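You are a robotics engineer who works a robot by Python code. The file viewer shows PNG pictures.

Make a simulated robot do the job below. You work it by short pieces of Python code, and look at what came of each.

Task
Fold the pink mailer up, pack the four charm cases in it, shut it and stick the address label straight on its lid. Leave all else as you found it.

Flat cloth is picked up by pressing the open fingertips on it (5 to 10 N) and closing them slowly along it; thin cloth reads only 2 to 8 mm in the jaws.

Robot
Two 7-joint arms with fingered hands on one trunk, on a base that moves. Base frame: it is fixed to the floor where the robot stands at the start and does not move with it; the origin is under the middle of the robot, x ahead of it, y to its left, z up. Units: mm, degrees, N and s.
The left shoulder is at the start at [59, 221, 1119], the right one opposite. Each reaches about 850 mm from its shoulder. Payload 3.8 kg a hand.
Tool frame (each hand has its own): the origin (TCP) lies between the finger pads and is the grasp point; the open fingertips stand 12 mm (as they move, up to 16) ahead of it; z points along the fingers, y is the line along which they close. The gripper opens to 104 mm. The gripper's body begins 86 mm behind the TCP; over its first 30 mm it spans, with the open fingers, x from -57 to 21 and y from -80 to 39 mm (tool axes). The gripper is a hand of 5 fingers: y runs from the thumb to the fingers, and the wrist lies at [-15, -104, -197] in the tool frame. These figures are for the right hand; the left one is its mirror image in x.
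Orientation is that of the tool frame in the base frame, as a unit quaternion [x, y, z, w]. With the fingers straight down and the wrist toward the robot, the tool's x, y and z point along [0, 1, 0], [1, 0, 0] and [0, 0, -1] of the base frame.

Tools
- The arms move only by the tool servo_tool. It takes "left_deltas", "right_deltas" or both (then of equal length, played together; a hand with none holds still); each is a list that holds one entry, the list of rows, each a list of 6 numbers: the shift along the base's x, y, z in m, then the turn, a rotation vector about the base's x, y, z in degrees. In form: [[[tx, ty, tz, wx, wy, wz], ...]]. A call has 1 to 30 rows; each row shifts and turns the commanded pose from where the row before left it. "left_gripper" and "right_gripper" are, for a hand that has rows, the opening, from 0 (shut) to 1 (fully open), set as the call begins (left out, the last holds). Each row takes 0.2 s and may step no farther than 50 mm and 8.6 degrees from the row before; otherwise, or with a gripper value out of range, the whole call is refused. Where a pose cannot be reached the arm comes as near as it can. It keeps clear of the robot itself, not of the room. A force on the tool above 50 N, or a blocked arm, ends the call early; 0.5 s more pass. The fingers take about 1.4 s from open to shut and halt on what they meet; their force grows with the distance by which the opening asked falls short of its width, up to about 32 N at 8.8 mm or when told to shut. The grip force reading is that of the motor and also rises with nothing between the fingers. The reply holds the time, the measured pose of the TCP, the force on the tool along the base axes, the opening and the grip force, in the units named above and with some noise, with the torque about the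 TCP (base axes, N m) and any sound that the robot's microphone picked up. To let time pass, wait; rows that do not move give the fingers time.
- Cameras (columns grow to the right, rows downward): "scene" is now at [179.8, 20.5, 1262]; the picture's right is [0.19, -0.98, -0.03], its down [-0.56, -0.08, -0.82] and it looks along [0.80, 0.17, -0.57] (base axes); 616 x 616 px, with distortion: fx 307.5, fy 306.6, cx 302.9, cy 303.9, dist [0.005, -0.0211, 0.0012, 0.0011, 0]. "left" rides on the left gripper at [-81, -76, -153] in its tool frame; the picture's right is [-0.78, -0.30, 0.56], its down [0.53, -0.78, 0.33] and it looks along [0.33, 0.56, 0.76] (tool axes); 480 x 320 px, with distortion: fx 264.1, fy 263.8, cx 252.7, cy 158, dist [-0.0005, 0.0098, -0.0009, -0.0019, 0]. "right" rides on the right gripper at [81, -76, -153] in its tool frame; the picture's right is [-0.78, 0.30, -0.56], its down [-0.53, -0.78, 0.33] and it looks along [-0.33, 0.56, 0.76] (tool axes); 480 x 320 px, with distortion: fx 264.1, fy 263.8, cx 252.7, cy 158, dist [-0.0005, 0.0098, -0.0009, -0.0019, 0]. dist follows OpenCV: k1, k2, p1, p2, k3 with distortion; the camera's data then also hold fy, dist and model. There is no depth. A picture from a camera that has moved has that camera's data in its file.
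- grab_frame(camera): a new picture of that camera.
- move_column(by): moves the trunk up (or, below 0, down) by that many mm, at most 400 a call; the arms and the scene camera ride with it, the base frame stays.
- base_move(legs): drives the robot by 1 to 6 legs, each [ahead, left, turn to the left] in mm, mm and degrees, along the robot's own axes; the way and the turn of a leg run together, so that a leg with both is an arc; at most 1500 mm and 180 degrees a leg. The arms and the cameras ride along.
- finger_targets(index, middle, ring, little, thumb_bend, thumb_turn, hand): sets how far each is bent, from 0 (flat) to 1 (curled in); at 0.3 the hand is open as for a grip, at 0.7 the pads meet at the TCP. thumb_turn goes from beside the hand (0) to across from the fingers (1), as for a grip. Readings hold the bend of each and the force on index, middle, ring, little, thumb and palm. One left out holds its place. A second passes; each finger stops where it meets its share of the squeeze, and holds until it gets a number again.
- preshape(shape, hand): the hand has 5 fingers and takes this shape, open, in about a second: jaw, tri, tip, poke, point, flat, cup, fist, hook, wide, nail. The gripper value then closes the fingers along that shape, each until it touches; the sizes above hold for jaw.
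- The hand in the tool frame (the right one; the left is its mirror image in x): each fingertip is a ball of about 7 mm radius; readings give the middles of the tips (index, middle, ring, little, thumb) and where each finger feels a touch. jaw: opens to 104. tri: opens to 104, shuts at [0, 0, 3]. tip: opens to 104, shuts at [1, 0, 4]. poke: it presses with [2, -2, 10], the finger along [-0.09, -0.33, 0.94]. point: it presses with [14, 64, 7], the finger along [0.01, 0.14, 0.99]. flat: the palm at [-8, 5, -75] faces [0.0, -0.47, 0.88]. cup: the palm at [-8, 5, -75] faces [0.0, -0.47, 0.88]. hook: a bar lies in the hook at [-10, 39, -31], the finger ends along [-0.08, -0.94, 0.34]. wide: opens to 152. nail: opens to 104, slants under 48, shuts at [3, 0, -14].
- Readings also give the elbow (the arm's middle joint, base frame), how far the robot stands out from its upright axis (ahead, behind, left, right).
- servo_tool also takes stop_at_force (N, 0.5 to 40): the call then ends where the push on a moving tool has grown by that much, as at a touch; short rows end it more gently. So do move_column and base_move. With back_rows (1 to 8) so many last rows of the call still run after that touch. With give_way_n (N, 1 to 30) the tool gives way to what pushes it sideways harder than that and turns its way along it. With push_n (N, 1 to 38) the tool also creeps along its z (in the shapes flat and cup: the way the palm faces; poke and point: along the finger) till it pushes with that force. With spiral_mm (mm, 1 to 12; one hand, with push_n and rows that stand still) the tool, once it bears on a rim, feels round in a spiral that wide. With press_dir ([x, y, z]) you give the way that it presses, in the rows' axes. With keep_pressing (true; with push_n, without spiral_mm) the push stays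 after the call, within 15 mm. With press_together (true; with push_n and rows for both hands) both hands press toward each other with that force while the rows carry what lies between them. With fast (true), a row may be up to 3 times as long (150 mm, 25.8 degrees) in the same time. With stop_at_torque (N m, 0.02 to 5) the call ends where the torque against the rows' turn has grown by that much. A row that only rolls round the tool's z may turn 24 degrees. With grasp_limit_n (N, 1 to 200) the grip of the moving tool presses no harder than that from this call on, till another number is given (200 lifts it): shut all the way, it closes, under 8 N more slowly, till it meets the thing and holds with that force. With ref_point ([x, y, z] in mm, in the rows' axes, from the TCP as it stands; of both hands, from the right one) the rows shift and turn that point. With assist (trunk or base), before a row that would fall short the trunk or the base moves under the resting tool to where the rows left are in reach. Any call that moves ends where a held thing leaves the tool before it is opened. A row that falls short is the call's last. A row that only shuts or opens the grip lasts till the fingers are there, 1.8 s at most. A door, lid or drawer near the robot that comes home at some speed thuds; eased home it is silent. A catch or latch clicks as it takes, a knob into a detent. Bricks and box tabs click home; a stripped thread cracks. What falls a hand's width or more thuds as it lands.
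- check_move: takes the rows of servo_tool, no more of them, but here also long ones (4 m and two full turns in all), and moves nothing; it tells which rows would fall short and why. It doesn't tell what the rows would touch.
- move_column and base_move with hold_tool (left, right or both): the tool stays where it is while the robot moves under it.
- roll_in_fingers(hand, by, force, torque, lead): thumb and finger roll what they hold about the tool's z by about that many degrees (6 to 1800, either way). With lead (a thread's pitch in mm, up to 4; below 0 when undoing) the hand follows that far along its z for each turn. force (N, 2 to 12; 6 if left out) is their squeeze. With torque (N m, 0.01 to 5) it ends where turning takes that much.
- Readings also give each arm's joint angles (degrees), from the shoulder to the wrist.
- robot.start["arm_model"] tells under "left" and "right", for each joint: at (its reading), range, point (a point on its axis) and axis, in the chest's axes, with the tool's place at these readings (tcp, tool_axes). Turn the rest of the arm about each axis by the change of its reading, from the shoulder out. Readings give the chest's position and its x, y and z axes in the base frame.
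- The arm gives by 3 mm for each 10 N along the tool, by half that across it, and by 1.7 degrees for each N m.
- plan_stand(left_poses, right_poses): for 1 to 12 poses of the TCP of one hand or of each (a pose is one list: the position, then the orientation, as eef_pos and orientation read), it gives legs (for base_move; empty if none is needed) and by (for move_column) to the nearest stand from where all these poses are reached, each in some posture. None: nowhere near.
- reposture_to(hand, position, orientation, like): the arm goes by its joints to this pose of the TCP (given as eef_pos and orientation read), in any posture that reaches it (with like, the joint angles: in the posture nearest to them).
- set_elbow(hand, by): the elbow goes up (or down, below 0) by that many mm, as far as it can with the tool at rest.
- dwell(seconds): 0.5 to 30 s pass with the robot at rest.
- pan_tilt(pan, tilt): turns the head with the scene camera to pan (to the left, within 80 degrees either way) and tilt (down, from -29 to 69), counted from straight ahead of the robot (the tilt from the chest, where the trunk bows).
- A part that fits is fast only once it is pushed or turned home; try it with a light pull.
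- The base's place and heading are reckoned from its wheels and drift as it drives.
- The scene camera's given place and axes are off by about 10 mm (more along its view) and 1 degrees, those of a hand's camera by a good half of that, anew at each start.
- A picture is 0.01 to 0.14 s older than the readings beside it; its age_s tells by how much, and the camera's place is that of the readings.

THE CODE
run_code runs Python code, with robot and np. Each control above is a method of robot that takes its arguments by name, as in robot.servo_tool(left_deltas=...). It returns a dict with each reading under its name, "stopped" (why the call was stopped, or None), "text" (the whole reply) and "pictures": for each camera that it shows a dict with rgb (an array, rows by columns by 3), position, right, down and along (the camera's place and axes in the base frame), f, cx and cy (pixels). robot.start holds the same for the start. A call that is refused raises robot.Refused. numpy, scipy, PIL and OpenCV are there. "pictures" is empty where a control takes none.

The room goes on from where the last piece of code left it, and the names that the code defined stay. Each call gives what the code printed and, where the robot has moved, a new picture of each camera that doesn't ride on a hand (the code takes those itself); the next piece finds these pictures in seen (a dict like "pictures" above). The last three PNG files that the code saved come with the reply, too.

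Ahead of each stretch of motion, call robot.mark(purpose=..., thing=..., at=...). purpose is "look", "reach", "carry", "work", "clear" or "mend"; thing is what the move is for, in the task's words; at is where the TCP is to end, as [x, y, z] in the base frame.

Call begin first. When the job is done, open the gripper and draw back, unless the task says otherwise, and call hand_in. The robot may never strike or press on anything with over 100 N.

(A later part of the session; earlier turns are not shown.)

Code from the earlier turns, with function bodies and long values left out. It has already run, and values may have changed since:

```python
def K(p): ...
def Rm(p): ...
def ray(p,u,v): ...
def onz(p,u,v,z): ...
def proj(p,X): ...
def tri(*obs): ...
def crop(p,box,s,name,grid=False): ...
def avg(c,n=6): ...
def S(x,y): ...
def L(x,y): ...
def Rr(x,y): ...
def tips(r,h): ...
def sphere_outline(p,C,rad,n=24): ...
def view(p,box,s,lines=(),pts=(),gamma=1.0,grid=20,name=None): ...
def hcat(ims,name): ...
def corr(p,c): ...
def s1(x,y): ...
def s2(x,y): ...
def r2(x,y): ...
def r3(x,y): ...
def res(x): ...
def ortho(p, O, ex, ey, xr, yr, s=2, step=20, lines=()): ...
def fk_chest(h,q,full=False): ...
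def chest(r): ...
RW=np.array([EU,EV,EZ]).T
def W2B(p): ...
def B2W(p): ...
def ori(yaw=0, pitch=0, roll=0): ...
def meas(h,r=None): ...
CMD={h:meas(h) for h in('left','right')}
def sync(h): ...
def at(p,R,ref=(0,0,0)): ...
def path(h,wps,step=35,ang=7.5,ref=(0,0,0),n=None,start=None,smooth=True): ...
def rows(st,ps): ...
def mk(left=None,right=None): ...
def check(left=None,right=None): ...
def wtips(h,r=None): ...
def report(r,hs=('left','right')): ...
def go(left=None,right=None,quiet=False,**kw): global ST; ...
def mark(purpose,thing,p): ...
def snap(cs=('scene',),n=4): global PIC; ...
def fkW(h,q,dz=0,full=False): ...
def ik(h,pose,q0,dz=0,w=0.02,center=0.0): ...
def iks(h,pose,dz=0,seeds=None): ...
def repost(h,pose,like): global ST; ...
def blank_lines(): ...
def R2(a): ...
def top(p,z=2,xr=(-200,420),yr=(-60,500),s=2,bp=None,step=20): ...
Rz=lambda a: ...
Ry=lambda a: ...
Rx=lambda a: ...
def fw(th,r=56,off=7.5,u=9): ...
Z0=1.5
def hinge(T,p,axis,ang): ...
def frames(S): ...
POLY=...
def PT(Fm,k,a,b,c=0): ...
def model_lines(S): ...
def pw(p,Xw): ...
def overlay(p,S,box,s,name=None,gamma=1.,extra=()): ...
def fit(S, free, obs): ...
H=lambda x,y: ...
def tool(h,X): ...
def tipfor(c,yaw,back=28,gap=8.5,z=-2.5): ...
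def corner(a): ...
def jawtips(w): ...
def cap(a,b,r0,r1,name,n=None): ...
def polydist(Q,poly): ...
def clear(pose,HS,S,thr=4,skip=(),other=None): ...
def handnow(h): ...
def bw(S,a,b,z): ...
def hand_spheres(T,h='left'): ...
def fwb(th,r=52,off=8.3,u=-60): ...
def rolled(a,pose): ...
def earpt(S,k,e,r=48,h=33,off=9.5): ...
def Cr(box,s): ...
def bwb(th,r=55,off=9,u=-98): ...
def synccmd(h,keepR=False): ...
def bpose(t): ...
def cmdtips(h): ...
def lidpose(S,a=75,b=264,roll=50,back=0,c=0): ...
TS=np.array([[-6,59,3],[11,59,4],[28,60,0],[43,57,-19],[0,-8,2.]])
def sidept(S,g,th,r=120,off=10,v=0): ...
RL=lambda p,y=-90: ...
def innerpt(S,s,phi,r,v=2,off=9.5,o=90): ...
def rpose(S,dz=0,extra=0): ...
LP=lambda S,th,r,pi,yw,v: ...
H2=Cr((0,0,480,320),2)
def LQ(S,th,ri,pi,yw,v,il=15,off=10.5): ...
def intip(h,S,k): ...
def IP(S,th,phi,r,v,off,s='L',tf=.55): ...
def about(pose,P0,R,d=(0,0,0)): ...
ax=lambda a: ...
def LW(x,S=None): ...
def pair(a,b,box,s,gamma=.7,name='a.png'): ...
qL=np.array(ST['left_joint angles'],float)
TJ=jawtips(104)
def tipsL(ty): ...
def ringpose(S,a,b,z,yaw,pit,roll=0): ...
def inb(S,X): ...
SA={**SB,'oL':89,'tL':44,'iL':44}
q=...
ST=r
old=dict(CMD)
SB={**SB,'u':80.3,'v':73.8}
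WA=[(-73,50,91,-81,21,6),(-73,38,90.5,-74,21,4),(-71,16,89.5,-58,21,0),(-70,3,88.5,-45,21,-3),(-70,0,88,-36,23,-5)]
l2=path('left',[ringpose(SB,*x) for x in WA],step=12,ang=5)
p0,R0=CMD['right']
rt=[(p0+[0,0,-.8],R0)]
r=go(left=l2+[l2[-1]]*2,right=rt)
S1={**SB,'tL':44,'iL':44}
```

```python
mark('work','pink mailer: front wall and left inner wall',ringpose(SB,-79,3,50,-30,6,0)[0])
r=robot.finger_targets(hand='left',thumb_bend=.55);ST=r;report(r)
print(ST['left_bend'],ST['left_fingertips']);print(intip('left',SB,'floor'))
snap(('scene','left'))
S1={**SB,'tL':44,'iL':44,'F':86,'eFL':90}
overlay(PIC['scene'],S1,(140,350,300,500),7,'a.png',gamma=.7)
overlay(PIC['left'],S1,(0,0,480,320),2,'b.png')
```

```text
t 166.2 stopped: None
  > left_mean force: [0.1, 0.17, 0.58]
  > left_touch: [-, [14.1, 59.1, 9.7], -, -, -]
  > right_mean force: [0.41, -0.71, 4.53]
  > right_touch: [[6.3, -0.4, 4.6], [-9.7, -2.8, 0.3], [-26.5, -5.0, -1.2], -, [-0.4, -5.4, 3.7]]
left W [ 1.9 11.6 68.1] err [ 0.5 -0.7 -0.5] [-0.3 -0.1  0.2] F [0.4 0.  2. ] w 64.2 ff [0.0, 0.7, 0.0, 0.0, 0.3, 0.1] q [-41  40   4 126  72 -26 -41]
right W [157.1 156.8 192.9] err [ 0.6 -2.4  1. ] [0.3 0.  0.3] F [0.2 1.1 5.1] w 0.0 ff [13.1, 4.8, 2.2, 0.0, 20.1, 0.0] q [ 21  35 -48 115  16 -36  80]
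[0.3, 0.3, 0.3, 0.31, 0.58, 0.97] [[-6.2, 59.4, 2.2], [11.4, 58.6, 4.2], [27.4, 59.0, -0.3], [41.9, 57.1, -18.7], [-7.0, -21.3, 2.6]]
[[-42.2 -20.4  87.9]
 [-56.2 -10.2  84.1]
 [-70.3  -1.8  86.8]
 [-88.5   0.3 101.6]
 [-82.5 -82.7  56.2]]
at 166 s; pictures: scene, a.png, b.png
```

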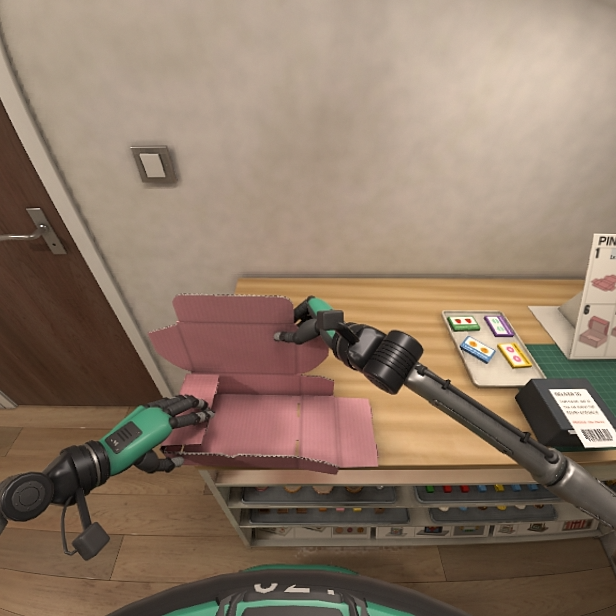

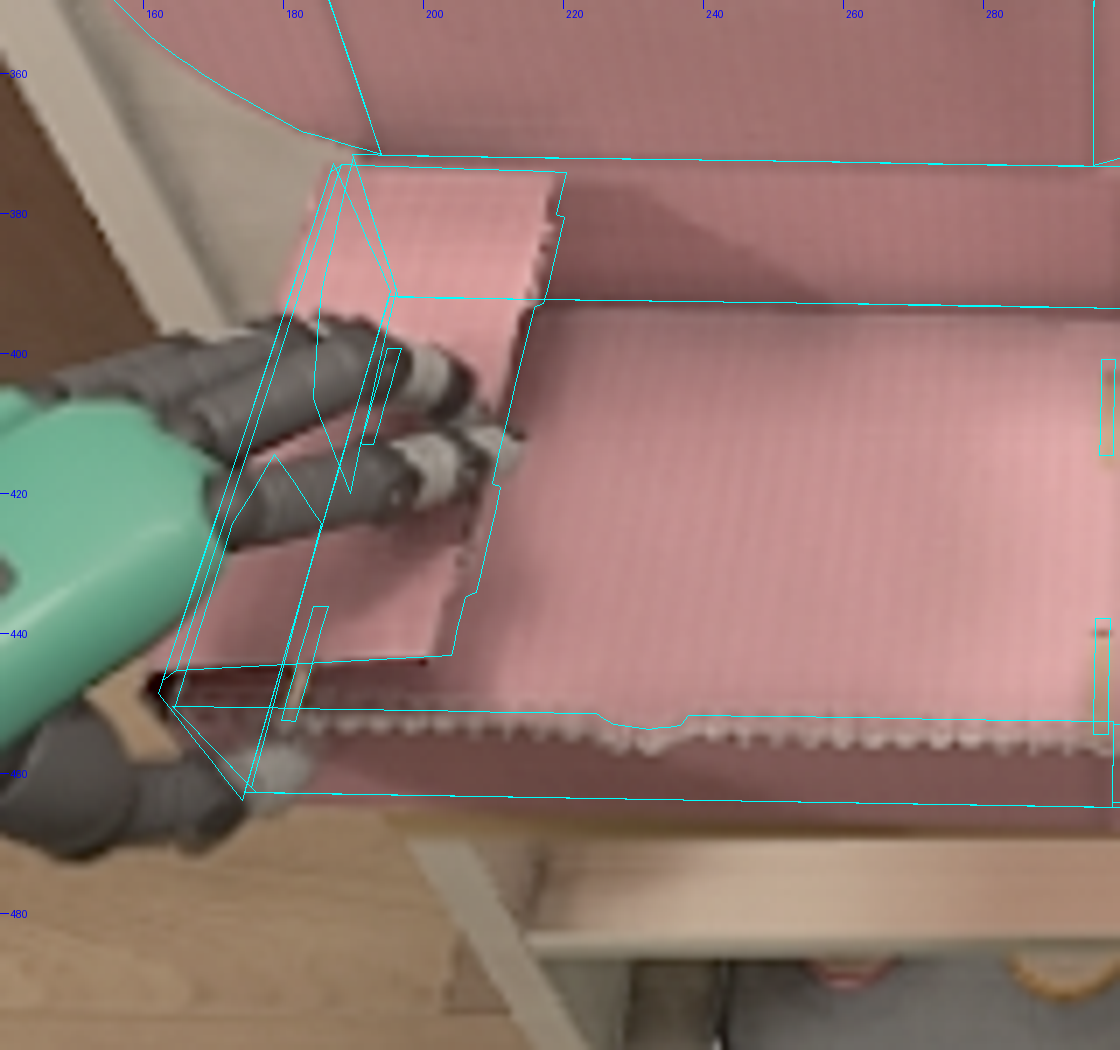

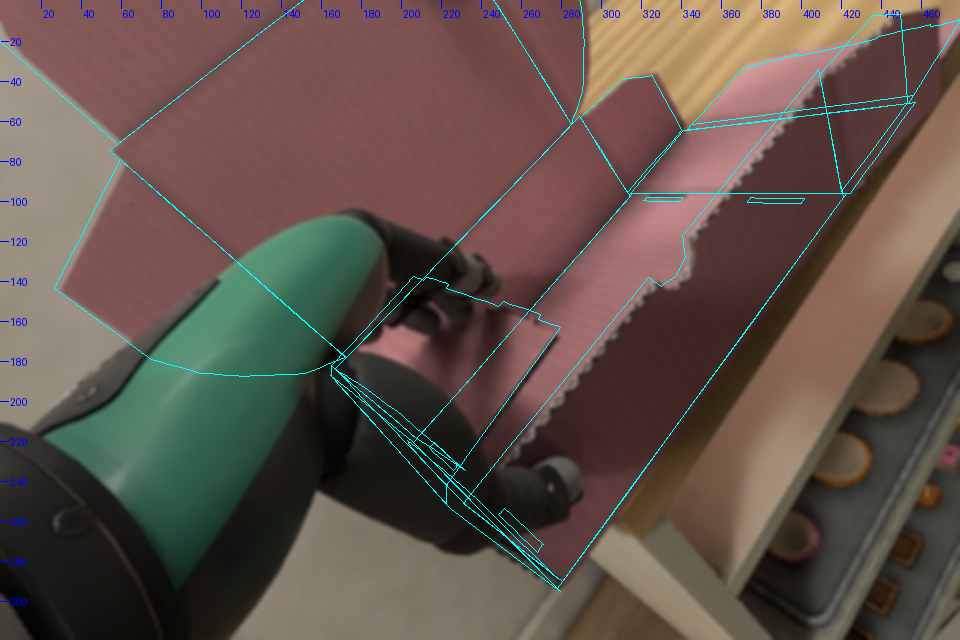

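```python
TC=np.array(ST['left_fingertips'],float)
def thpose(S,a,b,z,yaw,pit,roll=0): return at(bw(S,a,b,z+Z0),ori(yaw+S['rot'],pit,roll),TC[4])
print(inb(SB,CMD['left'][0]+TC@CMD['left'][1].T).round(1))
WB=[((-84,-80.8,53,-35,16,-4),{'oL':87,'tL':53,'iL':53}),((-86,-80.2,48,-33,9,-2),{'oL':85,'tL':62,'iL':62}),((-89,-79.8,43,-31,2,0),{'oL':84,'tL':71,'iL':71})]
for x,s in WB:
    ps=thpose(SB,*x);print(x,inb(SB,ps[0]+TC@ps[1].T).round().tolist(),clear(ps,hand_spheres(TC,'left'),{**SB,'F':86,'eFL':88,'eBL':88,**s},thr=10))
l2=path('left',[thpose(SB,*x) for x,s in WB],step=7,ang=3.5);print(len(l2))
r=go(left=l2+[l2[-1]]*2)
print(np.array(r['right_mean force'])@RW,np.array(r['left_mean force'])@RW)
snap(('scene','left'))
S1={**SB,'F':86,'eFL':88,'eBL':88,**WB[-1][1]}
print(intip('left',SB,'floor'))
overlay(PIC['scene'],S1,(140,350,300,500),7,'a.png',gamma=.7)
overlay(PIC['left'],S1,(0,0,480,320),2,'b.png')
view(PIC['scene'],(140,350,300,500),7,name='c.png',gamma=.7)
```

```text
[[-42.6 -19.9  88.5]
 [-56.5  -9.7  84.8]
 [-70.6  -1.2  87.6]
 [-88.7   0.9 102.3]
 [-83.1 -82.   56.6]]
(-84, -80.8, 53, -35, 16, -4) [[-42.0, -16.0, 75.0], [-56.0, -6.0, 72.0], [-70.0, 2.0, 75.0], [-87.0, 6.0, 91.0], [-84.0, -81.0, 53.0]] {'F': ('thumbtip', -4.3), 'iL': ('middletip', 3.4)}
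(-86, -80.2, 48, -33, 9, -2) [[-44.0, -13.0, 61.0], [-59.0, -4.0, 58.0], [-73.0, 5.0, 62.0], [-88.0, 9.0, 79.0], [-86.0, -80.0, 48.0]] {'F': ('thumbtip', -4.5), 'iL': ('ringtip', 3.6)}
(-89, -79.8, 43, -31, 2, 0) [[-48.0, -10.0, 46.0], [-64.0, -2.0, 44.0], [-77.0, 7.0, 48.0], [-91.0, 12.0, 67.0], [-89.0, -80.0, 43.0]] {'F': ('thumbtip', -4.6), 'iL': ('thumbtip', 2.0)}
7
t 168.7 stopped: None
  > left_mean force: [-0.98, -0.37, 2.06]
  > left_touch: [-, -, [30.4, 58.4, 4.1], -, -]
  > right_mean force: [0.5, -0.56, 4.34]
  > right_touch: [[5.9, -0.9, 3.6], [-9.6, -3.0, 2.1], [-25.8, -4.8, -0.2], -, [-0.5, -5.1, 3.2]]
  > left joints allow a turn about the tool's z of: [210.0, -60.0]
left W [-4.5 15.8 47.7] err [-0.1 -0.7 -0.1] [ 0.  -0.2 -0.3] F [0.3 0.3 2.5] w 72.6 ff [0.1, 0.1, 1.7, 0.0, 0.3, 0.0] q [-28  32  -3 128  34 -55 -13]
[0.61973365 0.42371005 4.34      ] [ 0.24069865 -1.01949211  2.06      ]
[[-48.2 -11.2  45.9]
 [-63.5  -4.1  44.3]
 [-76.6   6.8  47.9]
 [-91.   11.2  66.4]
 [-96.8 -85.1  41.4]]
at 169 s; pictures: scene, a.png, b.png, c.png
```

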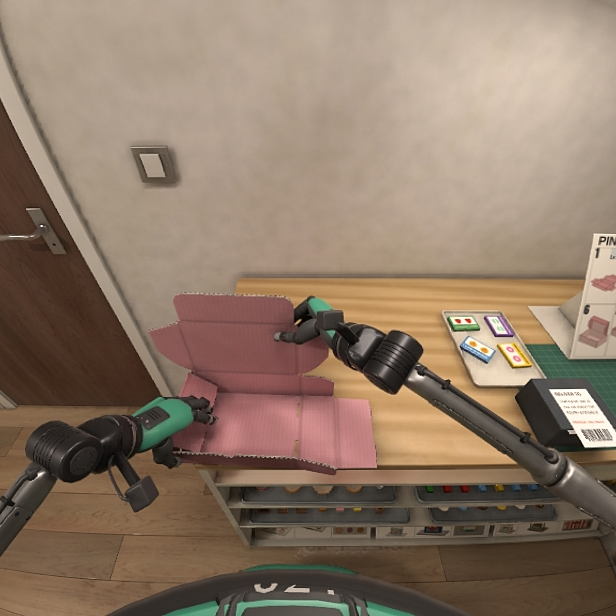

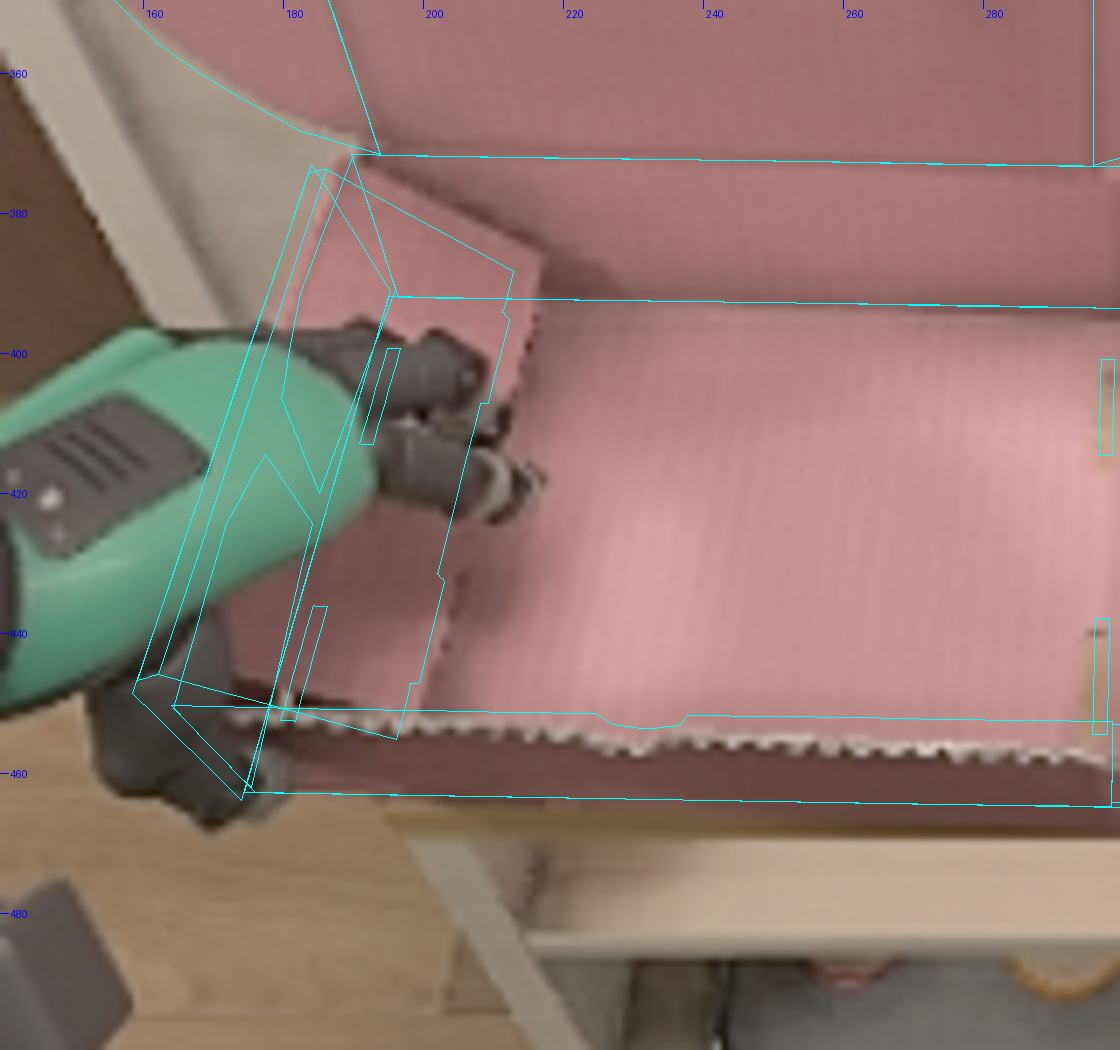

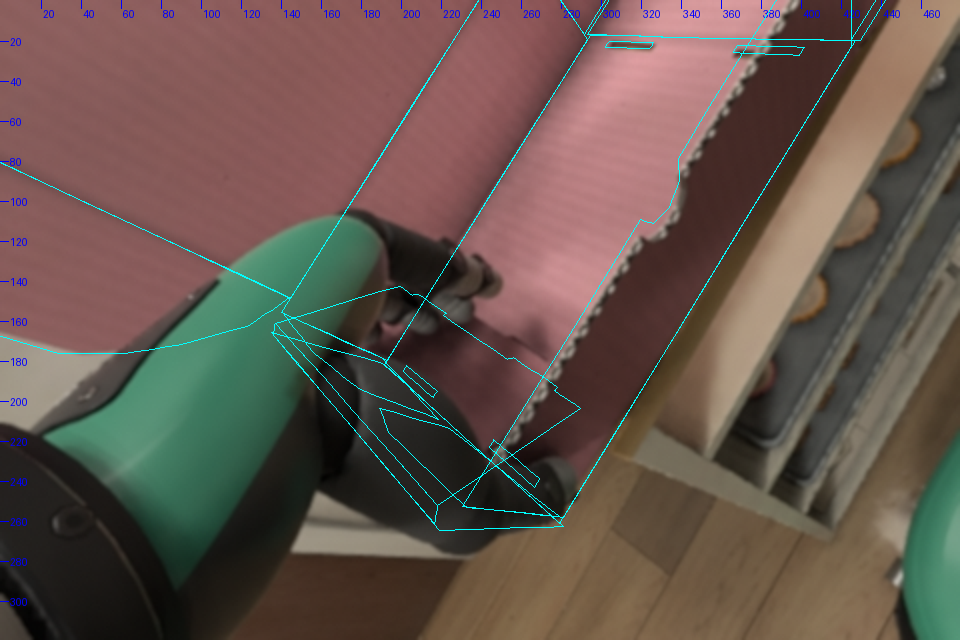

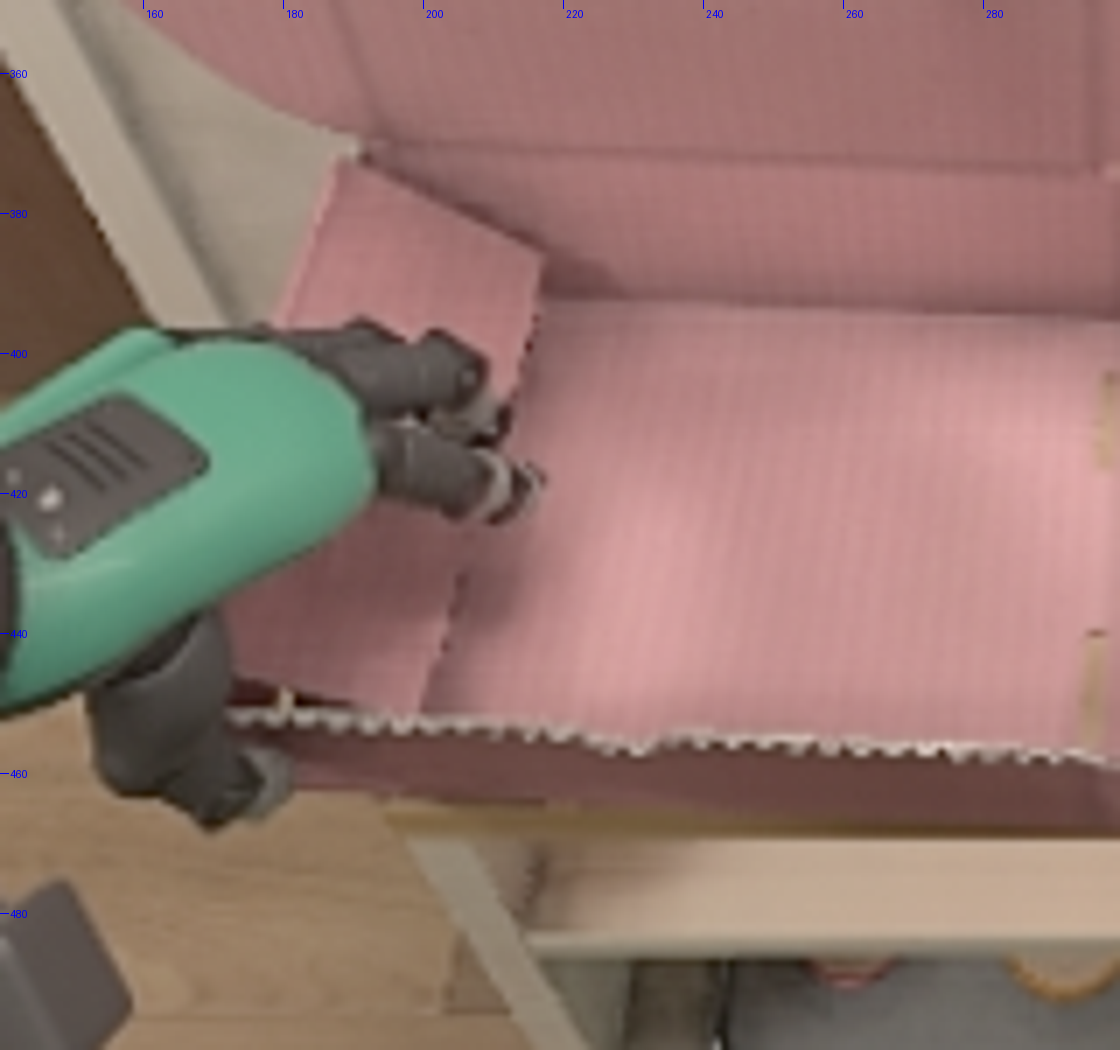

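```python
SB={**SB,'u':79.8,'v':74.6,'rot':-1.1,'F':83,'eFL':89,'eBL':89,'oL':89,'tL':66,'iL':66}
TC=np.array(ST['left_fingertips'],float);print(TC);HC=hand_spheres(TC,'left')
print(intip('left',SB,'floor'),clear(meas('left'),HC,SB,thr=10))
q=np.array(ST['left_joint angles'],float)
WB=[((-98,-85.5,40,-28,-2,10),{'oL':88,'tL':73,'iL':73}),((-98,-85.5,37,-24,-6,20),{'oL':88,'tL':81,'iL':81}),((-98,-85.5,36,-19,-10,28),{'oL':89,'tL':89,'iL':89})]
for x,s in WB:
    ps=thpose(SB,*x);q,e=ik('left',ps,q,0,w=.002,center=1.)
    print(x,inb(SB,ps[0]+TC@ps[1].T).round().tolist(),clear(ps,HC,{**SB,'F':85,**s},thr=8,other=(meas('right'),handnow('right'))),q.round(),round(e,1))
```

```text
[[ -6.2  59.4   2.2]
 [ 10.6  57.5   3.7]
 [ 27.4  60.1   0. ]
 [ 41.9  57.1 -18.7]
 [ -3.1 -29.1   3.2]]
[[-47.6 -12.5  45.9]
 [-63.   -5.5  44.3]
 [-76.2   5.3  47.9]
 [-90.6   9.5  66.4]
 [-95.5 -86.8  41.4]] {'F': ('thumbtip', 0.3), 'eFL': ('thumb', 9.2), 'tL': ('little', 9.4), 'iL': ('ringtip', -3.5)}
(-98, -85.5, 40, -28, -2, 10) [[-54.0, -9.0, 37.0], [-70.0, -2.0, 39.0], [-83.0, 7.0, 45.0], [-94.0, 11.0, 66.0], [-98.0, -85.0, 39.0]] {'F': ('thumbtip', 0.6), 'iL': ('ringtip', -0.1)} [ -2.  65. -42. 130.  12. -52.  36.] 0.0
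(-98, -85.5, 37, -24, -6, 20) [[-62.0, -5.0, 28.0], [-78.0, -0.0, 32.0], [-90.0, 8.0, 41.0], [-97.0, 10.0, 64.0], [-98.0, -85.0, 36.0]] {'F': ('thumbtip', 0.9), 'tL': ('littletip', 7.2), 'iL': ('ringtip', 2.2)} [  8.  59. -54. 130.   2. -69.  40.] 0.0
(-98, -85.5, 36, -19, -10, 28) [[-73.0, -2.0, 21.0], [-89.0, 1.0, 28.0], [-100.0, 9.0, 39.0], [-104.0, 10.0, 62.0], [-98.0, -85.0, 35.0]] {'F': ('thumbtip', 1.0), 'eBL': ('littletip', 2.5), 'oL': ('littletip', 4.6), 'tL': ('littletip', 0.3), 'iL': ('littletip', -2.2)} [ -7.  39. -38. 126. -12. -82.  24.] 0.0
at 169 s; pictures: none, as the robot has not moved
```

```python
def partclear(ps,HS,S,k):
    P,r,nm=HS;X=ps[0]+P@ps[1].T;T=frames(S)[k];d_=polydist((X-T[:3,3])@T[:3,:3],POLY[k])-r-.9
    return {n:round(float(d_[nm==n].min()),1) for n in sorted(set(nm)) if d_[nm==n].min()<12}
Sf={**SB,'F':85,'oL':89.5,'tL':89,'iL':89}
q=np.array(ST['left_joint angles'],float)
for x in[(-98,-85.5,34,-20,-9,36),(-100,-85.5,34,-22,-9,36),(-100,-85.5,30,-22,-8,40),(-102,-85.5,30,-24,-8,34),(-102,-85.5,32,-23,-10,40)]:
    ps=thpose(SB,*x);q_,e=ik('left',ps,q,0,w=.002,center=1.)
    print(x,inb(SB,ps[0]+TC@ps[1].T).round().tolist(),'\n   iL',partclear(ps,HC,Sf,'iL'),'F',partclear(ps,HC,Sf,'F'),clear(ps,HC,Sf,thr=8,skip=('iL','F'),other=(meas('right'),handnow('right'))),q_.round(),round(e,1))
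```

```text
(-98, -85.5, 34, -20, -9, 36) [[-73.0, -1.0, 21.0], [-87.0, 1.0, 30.0], [-97.0, 8.0, 43.0], [-98.0, 9.0, 67.0], [-98.0, -85.0, 33.0]] 
   iL {np.str_('little'): 11.3, np.str_('littletip'): 3.8, np.str_('ringtip'): 3.5, np.str_('thumbtip'): 10.3} F {np.str_('thumb'): 8.4, np.str_('thumbtip'): 1.1} {'tL': ('littletip', 4.3)} [-18.  23. -30. 124. -31. -77.   9.] 0.0
(-100, -85.5, 34, -22, -9, 36) [[-72.0, -2.0, 21.0], [-86.0, 1.0, 30.0], [-96.0, 8.0, 43.0], [-96.0, 8.0, 67.0], [-100.0, -86.0, 33.0]] 
   iL {np.str_('littletip'): 5.1, np.str_('ringtip'): 4.7, np.str_('thumbtip'): 9.3} F {np.str_('thumb'): 8.7, np.str_('thumbtip'): 1.1} {'eFL': ('thumbtip', 7.2), 'tL': ('littletip', 5.6)} [-18.  25. -30. 125. -30. -76.  10.] 0.0
(-100, -85.5, 30, -22, -8, 40) [[-72.0, -2.0, 19.0], [-85.0, 1.0, 29.0], [-94.0, 8.0, 42.0], [-93.0, 7.0, 66.0], [-100.0, -86.0, 29.0]] 
   iL {np.str_('littletip'): 8.1, np.str_('ringtip'): 6.4, np.str_('thumbtip'): 9.5} F {np.str_('thumb'): 9.8, np.str_('thumbtip'): 1.5} {'eFL': ('thumbtip', 7.4)} [-19.  24. -32. 123. -36. -75.  11.] 0.0
(-102, -85.5, 30, -24, -8, 34) [[-70.0, -4.0, 19.0], [-84.0, 0.0, 27.0], [-94.0, 8.0, 39.0], [-96.0, 8.0, 63.0], [-102.0, -85.0, 29.0]] 
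   iL {np.str_('little'): 11.3, np.str_('littletip'): 5.9, np.str_('ringtip'): 6.4, np.str_('thumbtip'): 8.7} F {np.str_('thumb'): 9.4, np.str_('thumbtip'): 1.5} {'eFL': ('thumbtip', 5.9), 'tL': ('littletip', 7.8)} [-17.  32. -32. 126. -24. -74.  13.] 0.0
(-102, -85.5, 32, -23, -10, 40) [[-74.0, -2.0, 19.0], [-88.0, 1.0, 28.0], [-96.0, 8.0, 42.0], [-96.0, 8.0, 65.0], [-102.0, -85.0, 31.0]] 
   iL {np.str_('littletip'): 6.0, np.str_('ringtip'): 4.0, np.str_('thumbtip'): 8.6} F {np.str_('thumb'): 9.2, np.str_('thumbtip'): 1.3} {'eFL': ('thumbtip', 5.8), 'tL': ('littletip', 6.8)} [-19.  23. -31. 123. -35. -76.   8.] 0.0
at 169 s; pictures: none, as the robot has not moved
```

```python
WB=[((-98,-85.5,38,-28,-3,11),{'oL':88,'tL':73,'iL':73}),((-99,-85.5,34,-24,-8,24),{'oL':88,'tL':80,'iL':80}),((-100,-85.5,31,-20,-12,36),{'oL':89,'tL':87,'iL':87})]
for x,s in WB:
    ps=thpose(SB,*x);S_={**SB,'F':85,**s}
    print(x,inb(SB,ps[0]+TC@ps[1].T).round().tolist(),'\n   iL',partclear(ps,HC,S_,'iL'),'F',partclear(ps,HC,S_,'F'),clear(ps,HC,S_,thr=8,skip=('iL','F')))
l2=path('left',[thpose(SB,*x) for x,s in WB],step=5,ang=4.5);print(len(l2));check(left=l2)
r=go(left=l2+[l2[-1]]*2)
print(np.array(r['right_mean force'])@RW,np.array(r['left_mean force'])@RW)
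snap(('scene','left','right'))
S1={**SB,'F':85,**WB[-1][1]}
print(intip('left',SB,'floor'))
overlay(PIC['scene'],S1,(140,290,400,500),4,'a.png',gamma=.7)
overlay(PIC['left'],S1,(0,0,480,320),2,'b.png',gamma=.7)
overlay(PIC['right'],S1,(0,0,480,320),2,'c.png',gamma=.7)
```

```text
(-98, -85.5, 38, -28, -3, 11) [[-55.0, -9.0, 34.0], [-70.0, -2.0, 35.0], [-83.0, 7.0, 42.0], [-93.0, 11.0, 63.0], [-98.0, -85.0, 37.0]] 
   iL {np.str_('little'): 8.7, np.str_('littletip'): 2.0, np.str_('middletip'): 4.3, np.str_('ring'): 11.8, np.str_('ringtip'): -2.0, np.str_('thumbtip'): 9.9} F {np.str_('thumb'): 7.0, np.str_('thumbtip'): 0.8} {}
(-99, -85.5, 34, -24, -8, 24) [[-65.0, -5.0, 22.0], [-80.0, -0.0, 28.0], [-92.0, 8.0, 37.0], [-97.0, 10.0, 61.0], [-99.0, -86.0, 33.0]] 
   iL {np.str_('little'): 8.7, np.str_('littletip'): 1.5, np.str_('middletip'): 4.9, np.str_('ring'): 11.5, np.str_('ringtip'): -2.2, np.str_('thumbtip'): 7.9} F {np.str_('thumb'): 7.6, np.str_('thumbtip'): 1.1} {'eFL': ('thumbtip', 8.0)}
(-100, -85.5, 31, -20, -12, 36) [[-78.0, -1.0, 15.0], [-92.0, 2.0, 24.0], [-102.0, 9.0, 36.0], [-102.0, 10.0, 60.0], [-100.0, -86.0, 30.0]] 
   iL {np.str_('little'): 6.1, np.str_('littletip'): -1.2, np.str_('middletip'): 4.7, np.str_('ring'): 9.3, np.str_('ringtip'): -3.7, np.str_('thumbtip'): 8.5} F {np.str_('thumb'): 7.7, np.str_('thumbtip'): 1.4} {'floor': ('indextip', 6.8), 'eFL': ('thumbtip', 7.4), 'eBL': ('littletip', 3.7), 'oL': ('ringtip', 6.4), 'tL': ('littletip', 3.8)}
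10
CHECK every row is in reach
left fingertips at the last pose, as now bent (base frame): [[493.0, 596.0, 866.0], [496.0, 610.0, 875.0], [501.0, 620.0, 888.0], [502.0, 621.0, 913.0], [408.0, 608.0, 883.0]]
t 171.3 stopped: None
  > left_mean force: [1.36, -2.36, -0.13]
  > left_touch: [-, -, [28.3, 66.9, 4.8], -, -]
  > right_mean force: [-0.01, 1.19, 4.57]
  > right_touch: [[5.8, -1.7, 4.1], [-9.6, -3.6, 2.1], [-26.6, -6.3, -1.3], -, [-0.2, -4.8, 3.0]]
  > left joints allow a turn about the tool's z of: [150.0, -40.0]
left W [-15.2  20.3  31.1] err [ 0.1  0.5 -0.9] [ 0.1 -0.1 -0. ] F [3.  0.1 0.4] w 71.7 ff [0.0, 0.1, 2.5, 0.0, 0.0, 0.1] q [-20  15 -26 122 -34 -76   4]
[-1.18137664  0.14335005  4.57      ] [ 2.51550595  1.04471517 -0.13      ]
[[ -77.5   -0.8   14. ]
 [ -91.7    2.1   22.9]
 [ -99.6   11.1   34.3]
 [-102.1   10.2   59. ]
 [ -98.3  -84.4   28.7]]
at 171 s; pictures: scene, a.png, b.png, c.png
```

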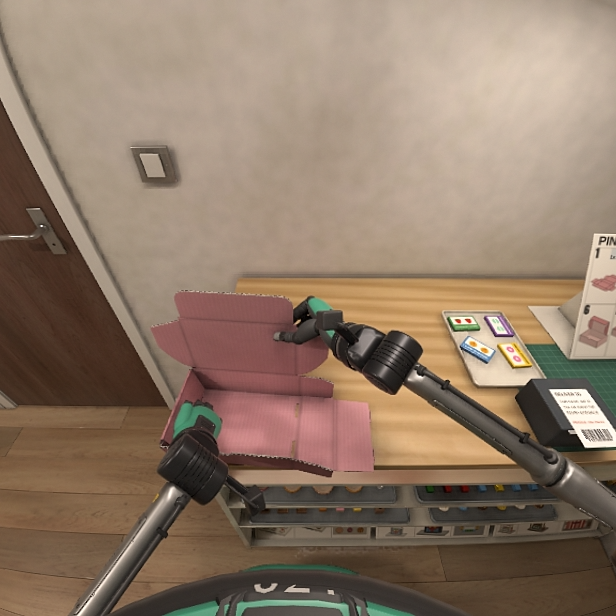

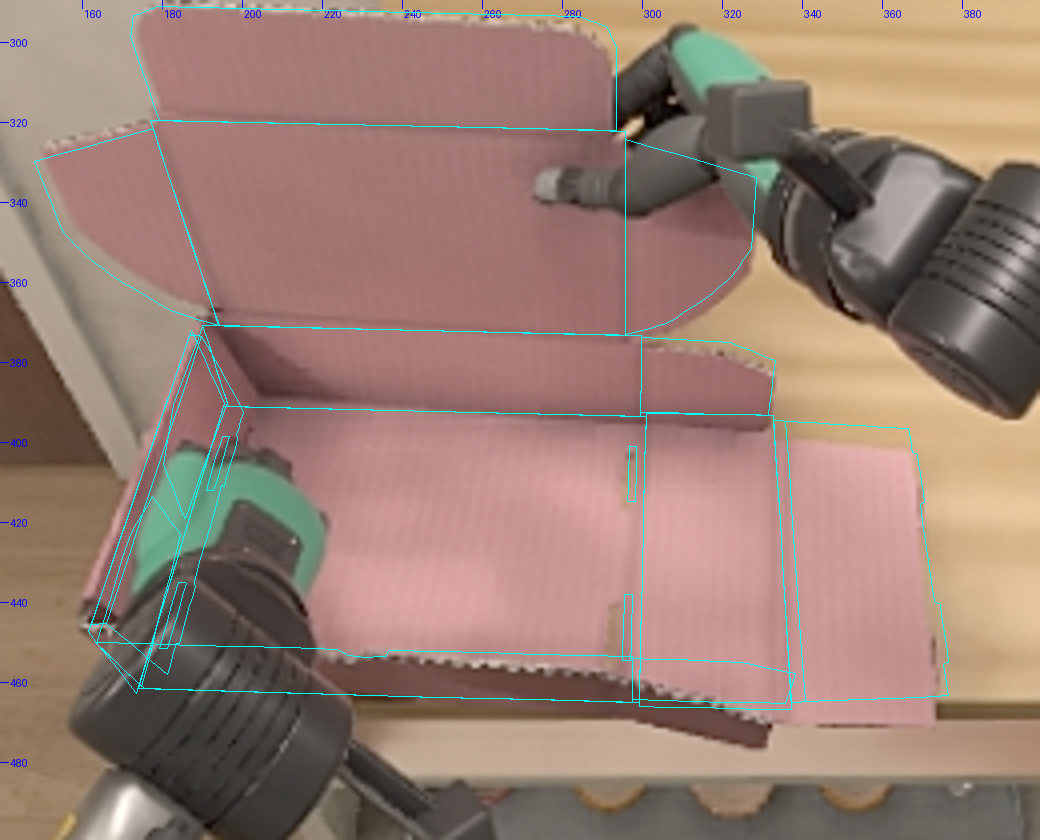

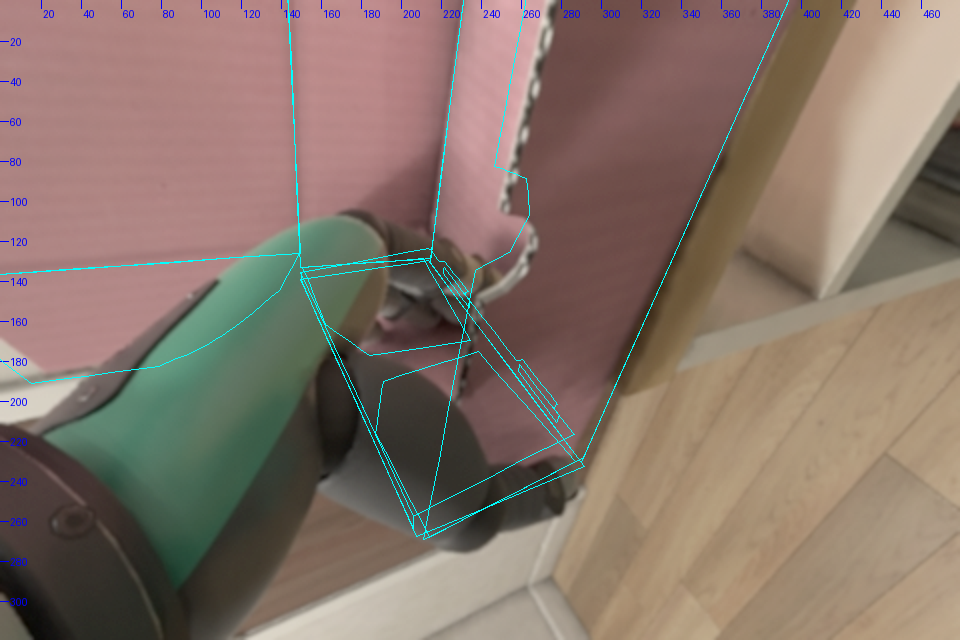

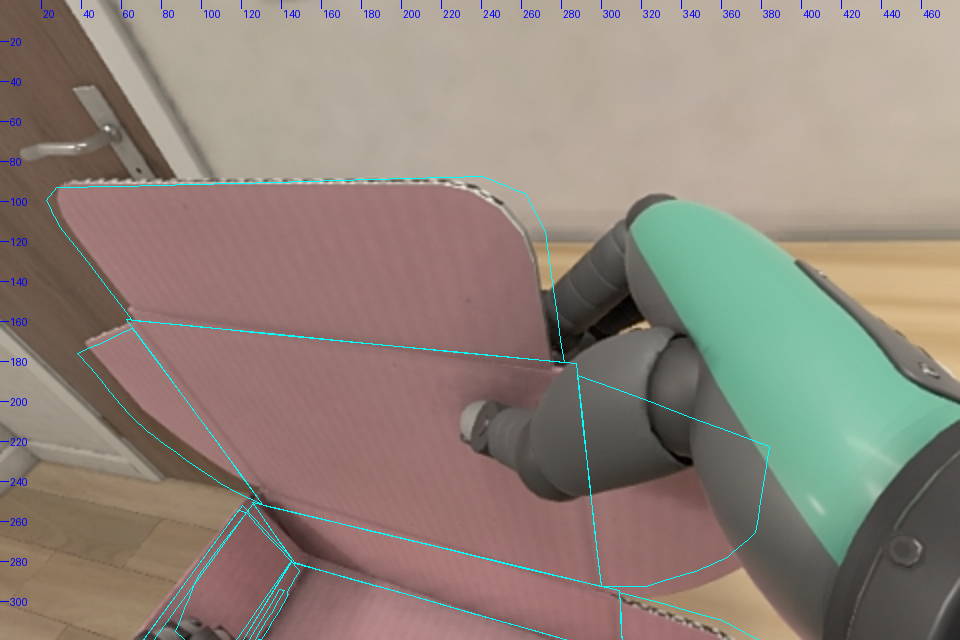

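```python
view(PIC['scene'],(150,355,250,470),9,name='a.png',gamma=.6,grid=10)
view(PIC['scene'],(260,360,390,490),8,name='b.png',gamma=.7,grid=10)
view(PIC['right'],(40,220,220,320),7,name='c.png',gamma=.6,grid=10)
```

```text
at 171 s; pictures: a.png, b.png, c.png
```

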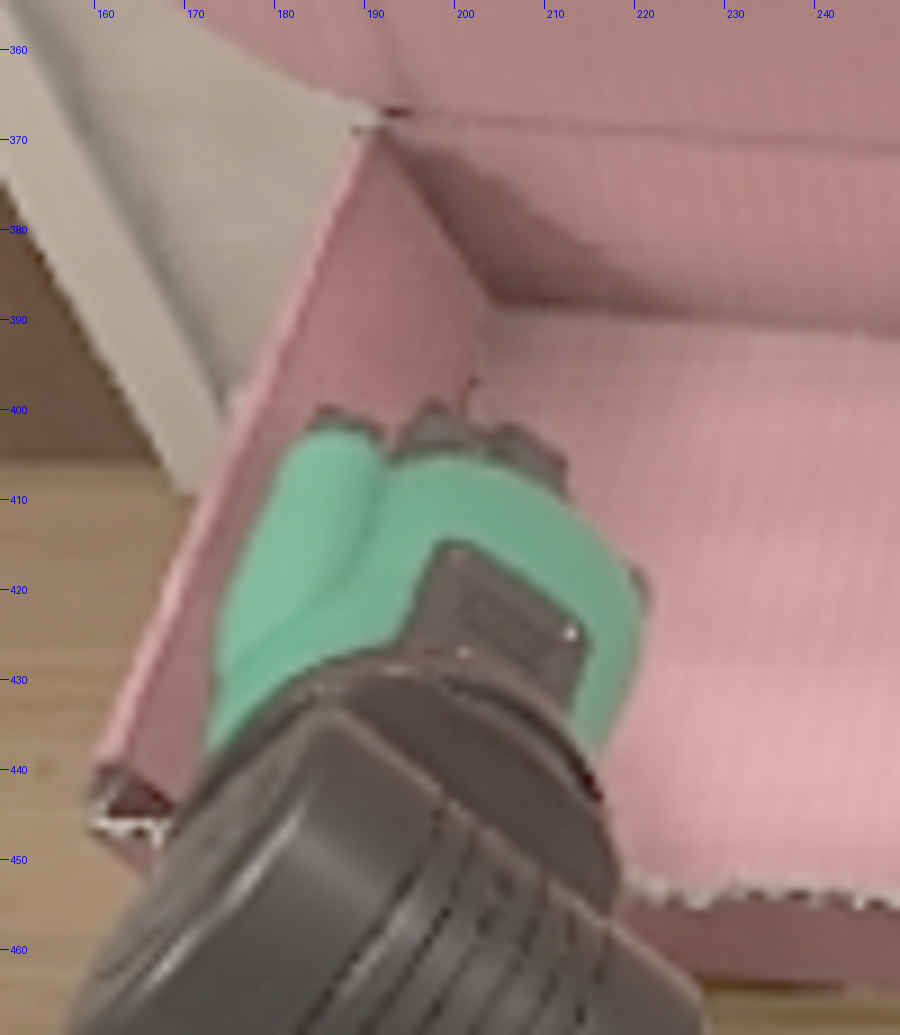

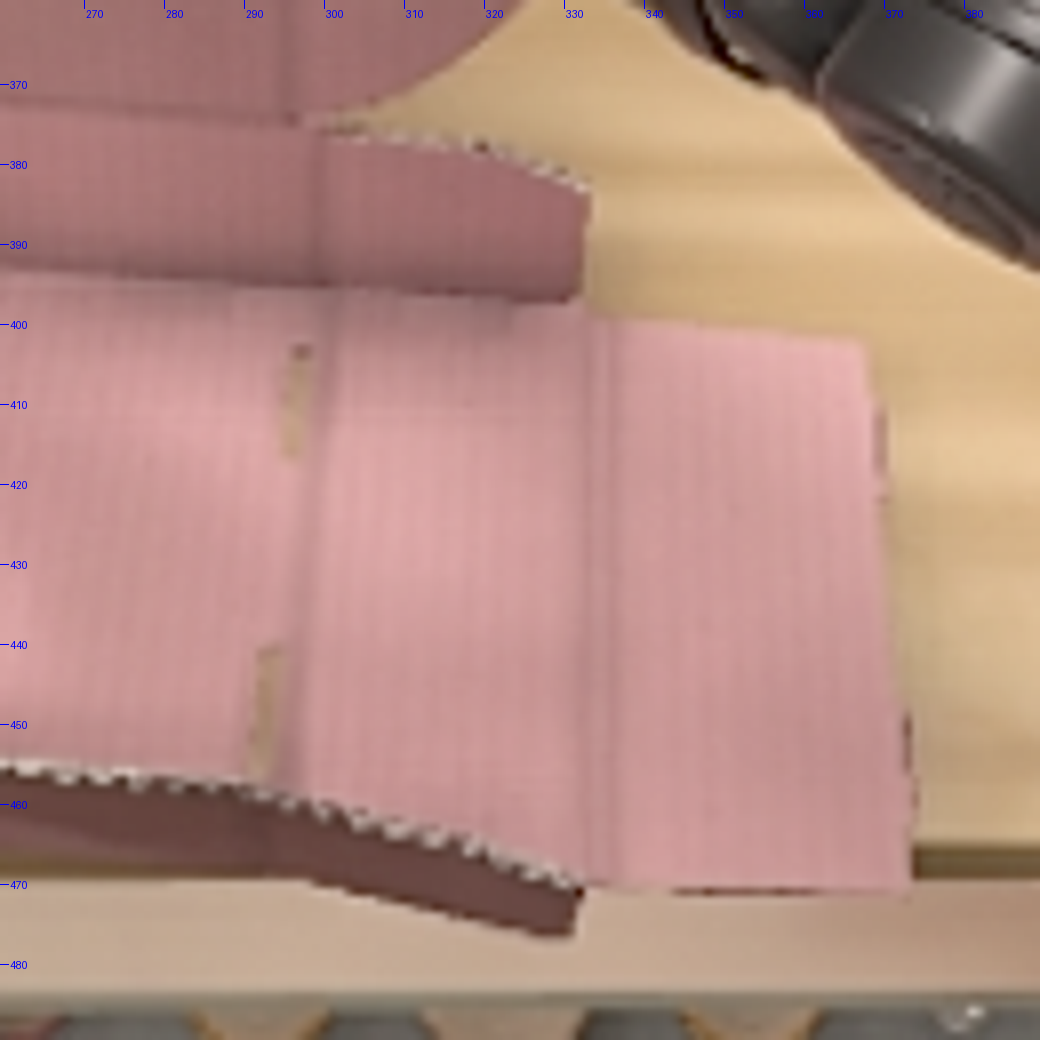

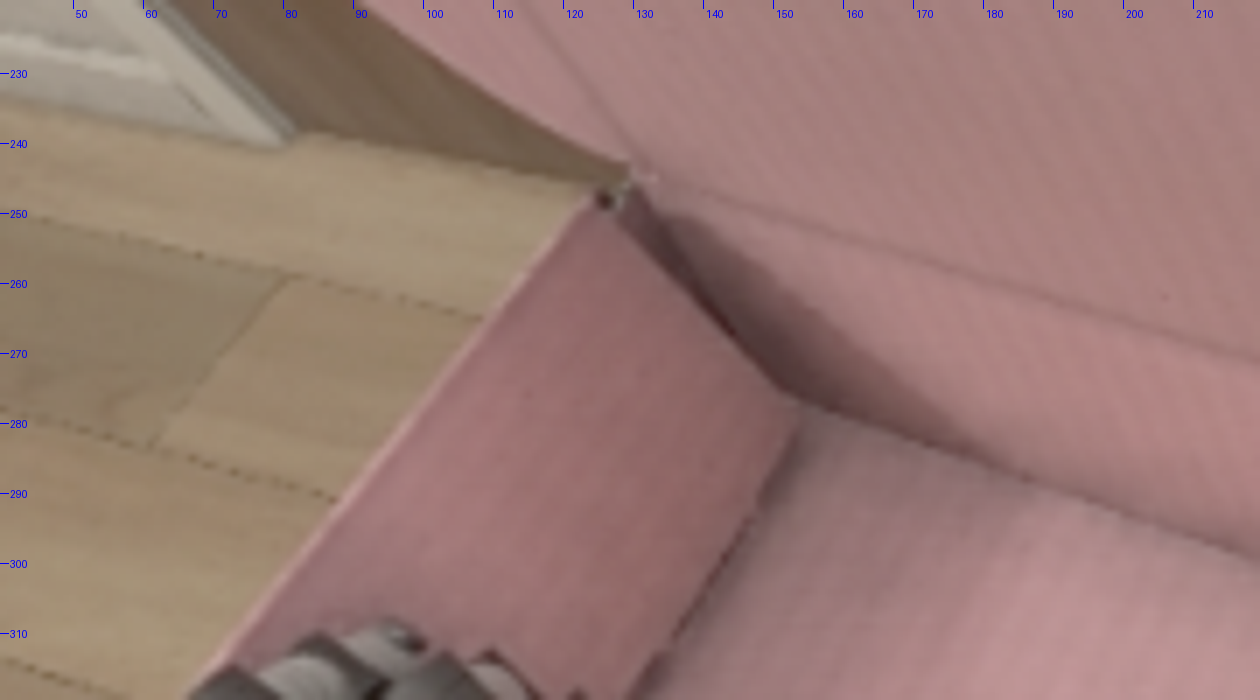

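```python
p=PIC['scene'];pr=PIC['right'];A=Cr((150,355,250,470),9);Bc=Cr((260,360,390,490),8);R7=Cr((40,220,220,320),7);pl=PIC['left']
obs=[(p,'floor',109,55,*Bc(302,345)),(p,'floor',109,24,*Bc(292,462)),(p,'floor',109,-24,*Bc(272,645)),(p,'iR',257.5,68,*Bc(864,342)),(p,'iR',257.5,-68,*Bc(911,890)),
(p,'F',112.5,-142.5,*Bc(275,797)),(p,'F',-112.5,-142.5,*A(95,823)),(p,'B',-104,141.5,*A(410,115)),(p,'B',104,141.5,*Bc(298,124)),(p,'eBR',182,124,*Bc(590,187)),
(p,'iL',-257.5,68,*A(493,303)),(p,'iL',-191.5,-71.5,*A(117,767)),(p,'oL',-185,75,*A(352,130)),
(pr,'iL',-257.5,68,*R7(803,410)),(pr,'iL',-191.5,71.5,*R7(600,212)),(pr,'B',-104,141.5,*R7(657,178)),(pl,'F',0,-133,*H2(538,243))]
S1=fit({**SB,'tL':83,'iL':83},['u','v','rot','F','B','iL','oL'],obs[:-1])
print(intip('left',S1,'floor'))
Fm=frames(S1);print([inb(S1,PT(Fm,k,a,0)).round(1) for k,a in(('oL',-185),('iL',-191.5),('iL',-257.5))])
overlay(PIC['scene'],S1,(140,290,400,500),4,'a.png',gamma=.7)
overlay(PIC['left'],S1,(0,0,480,320),2,'b.png',gamma=.7)
```

```text
rms 0.76 {'u': 75.8, 'v': 77.0, 'rot': -4.3, 'F': 82.3, 'B': 85.1, 'iL': 86.8, 'oL': 87.7}
[[-73.2  -7.2  14. ]
 [-87.5  -5.2  22.9]
 [-95.9   3.4  34.4]
 [-98.4   2.4  59.1]
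 [-89.3 -91.9  28.7]]
[array([[-118.3,   -0. ,   69.4]]), array([[-111.9,   -0. ,   70.5]]), array([[-97.6,  -0. ,   6.1]])]
at 171 s; pictures: a.png, b.png
```

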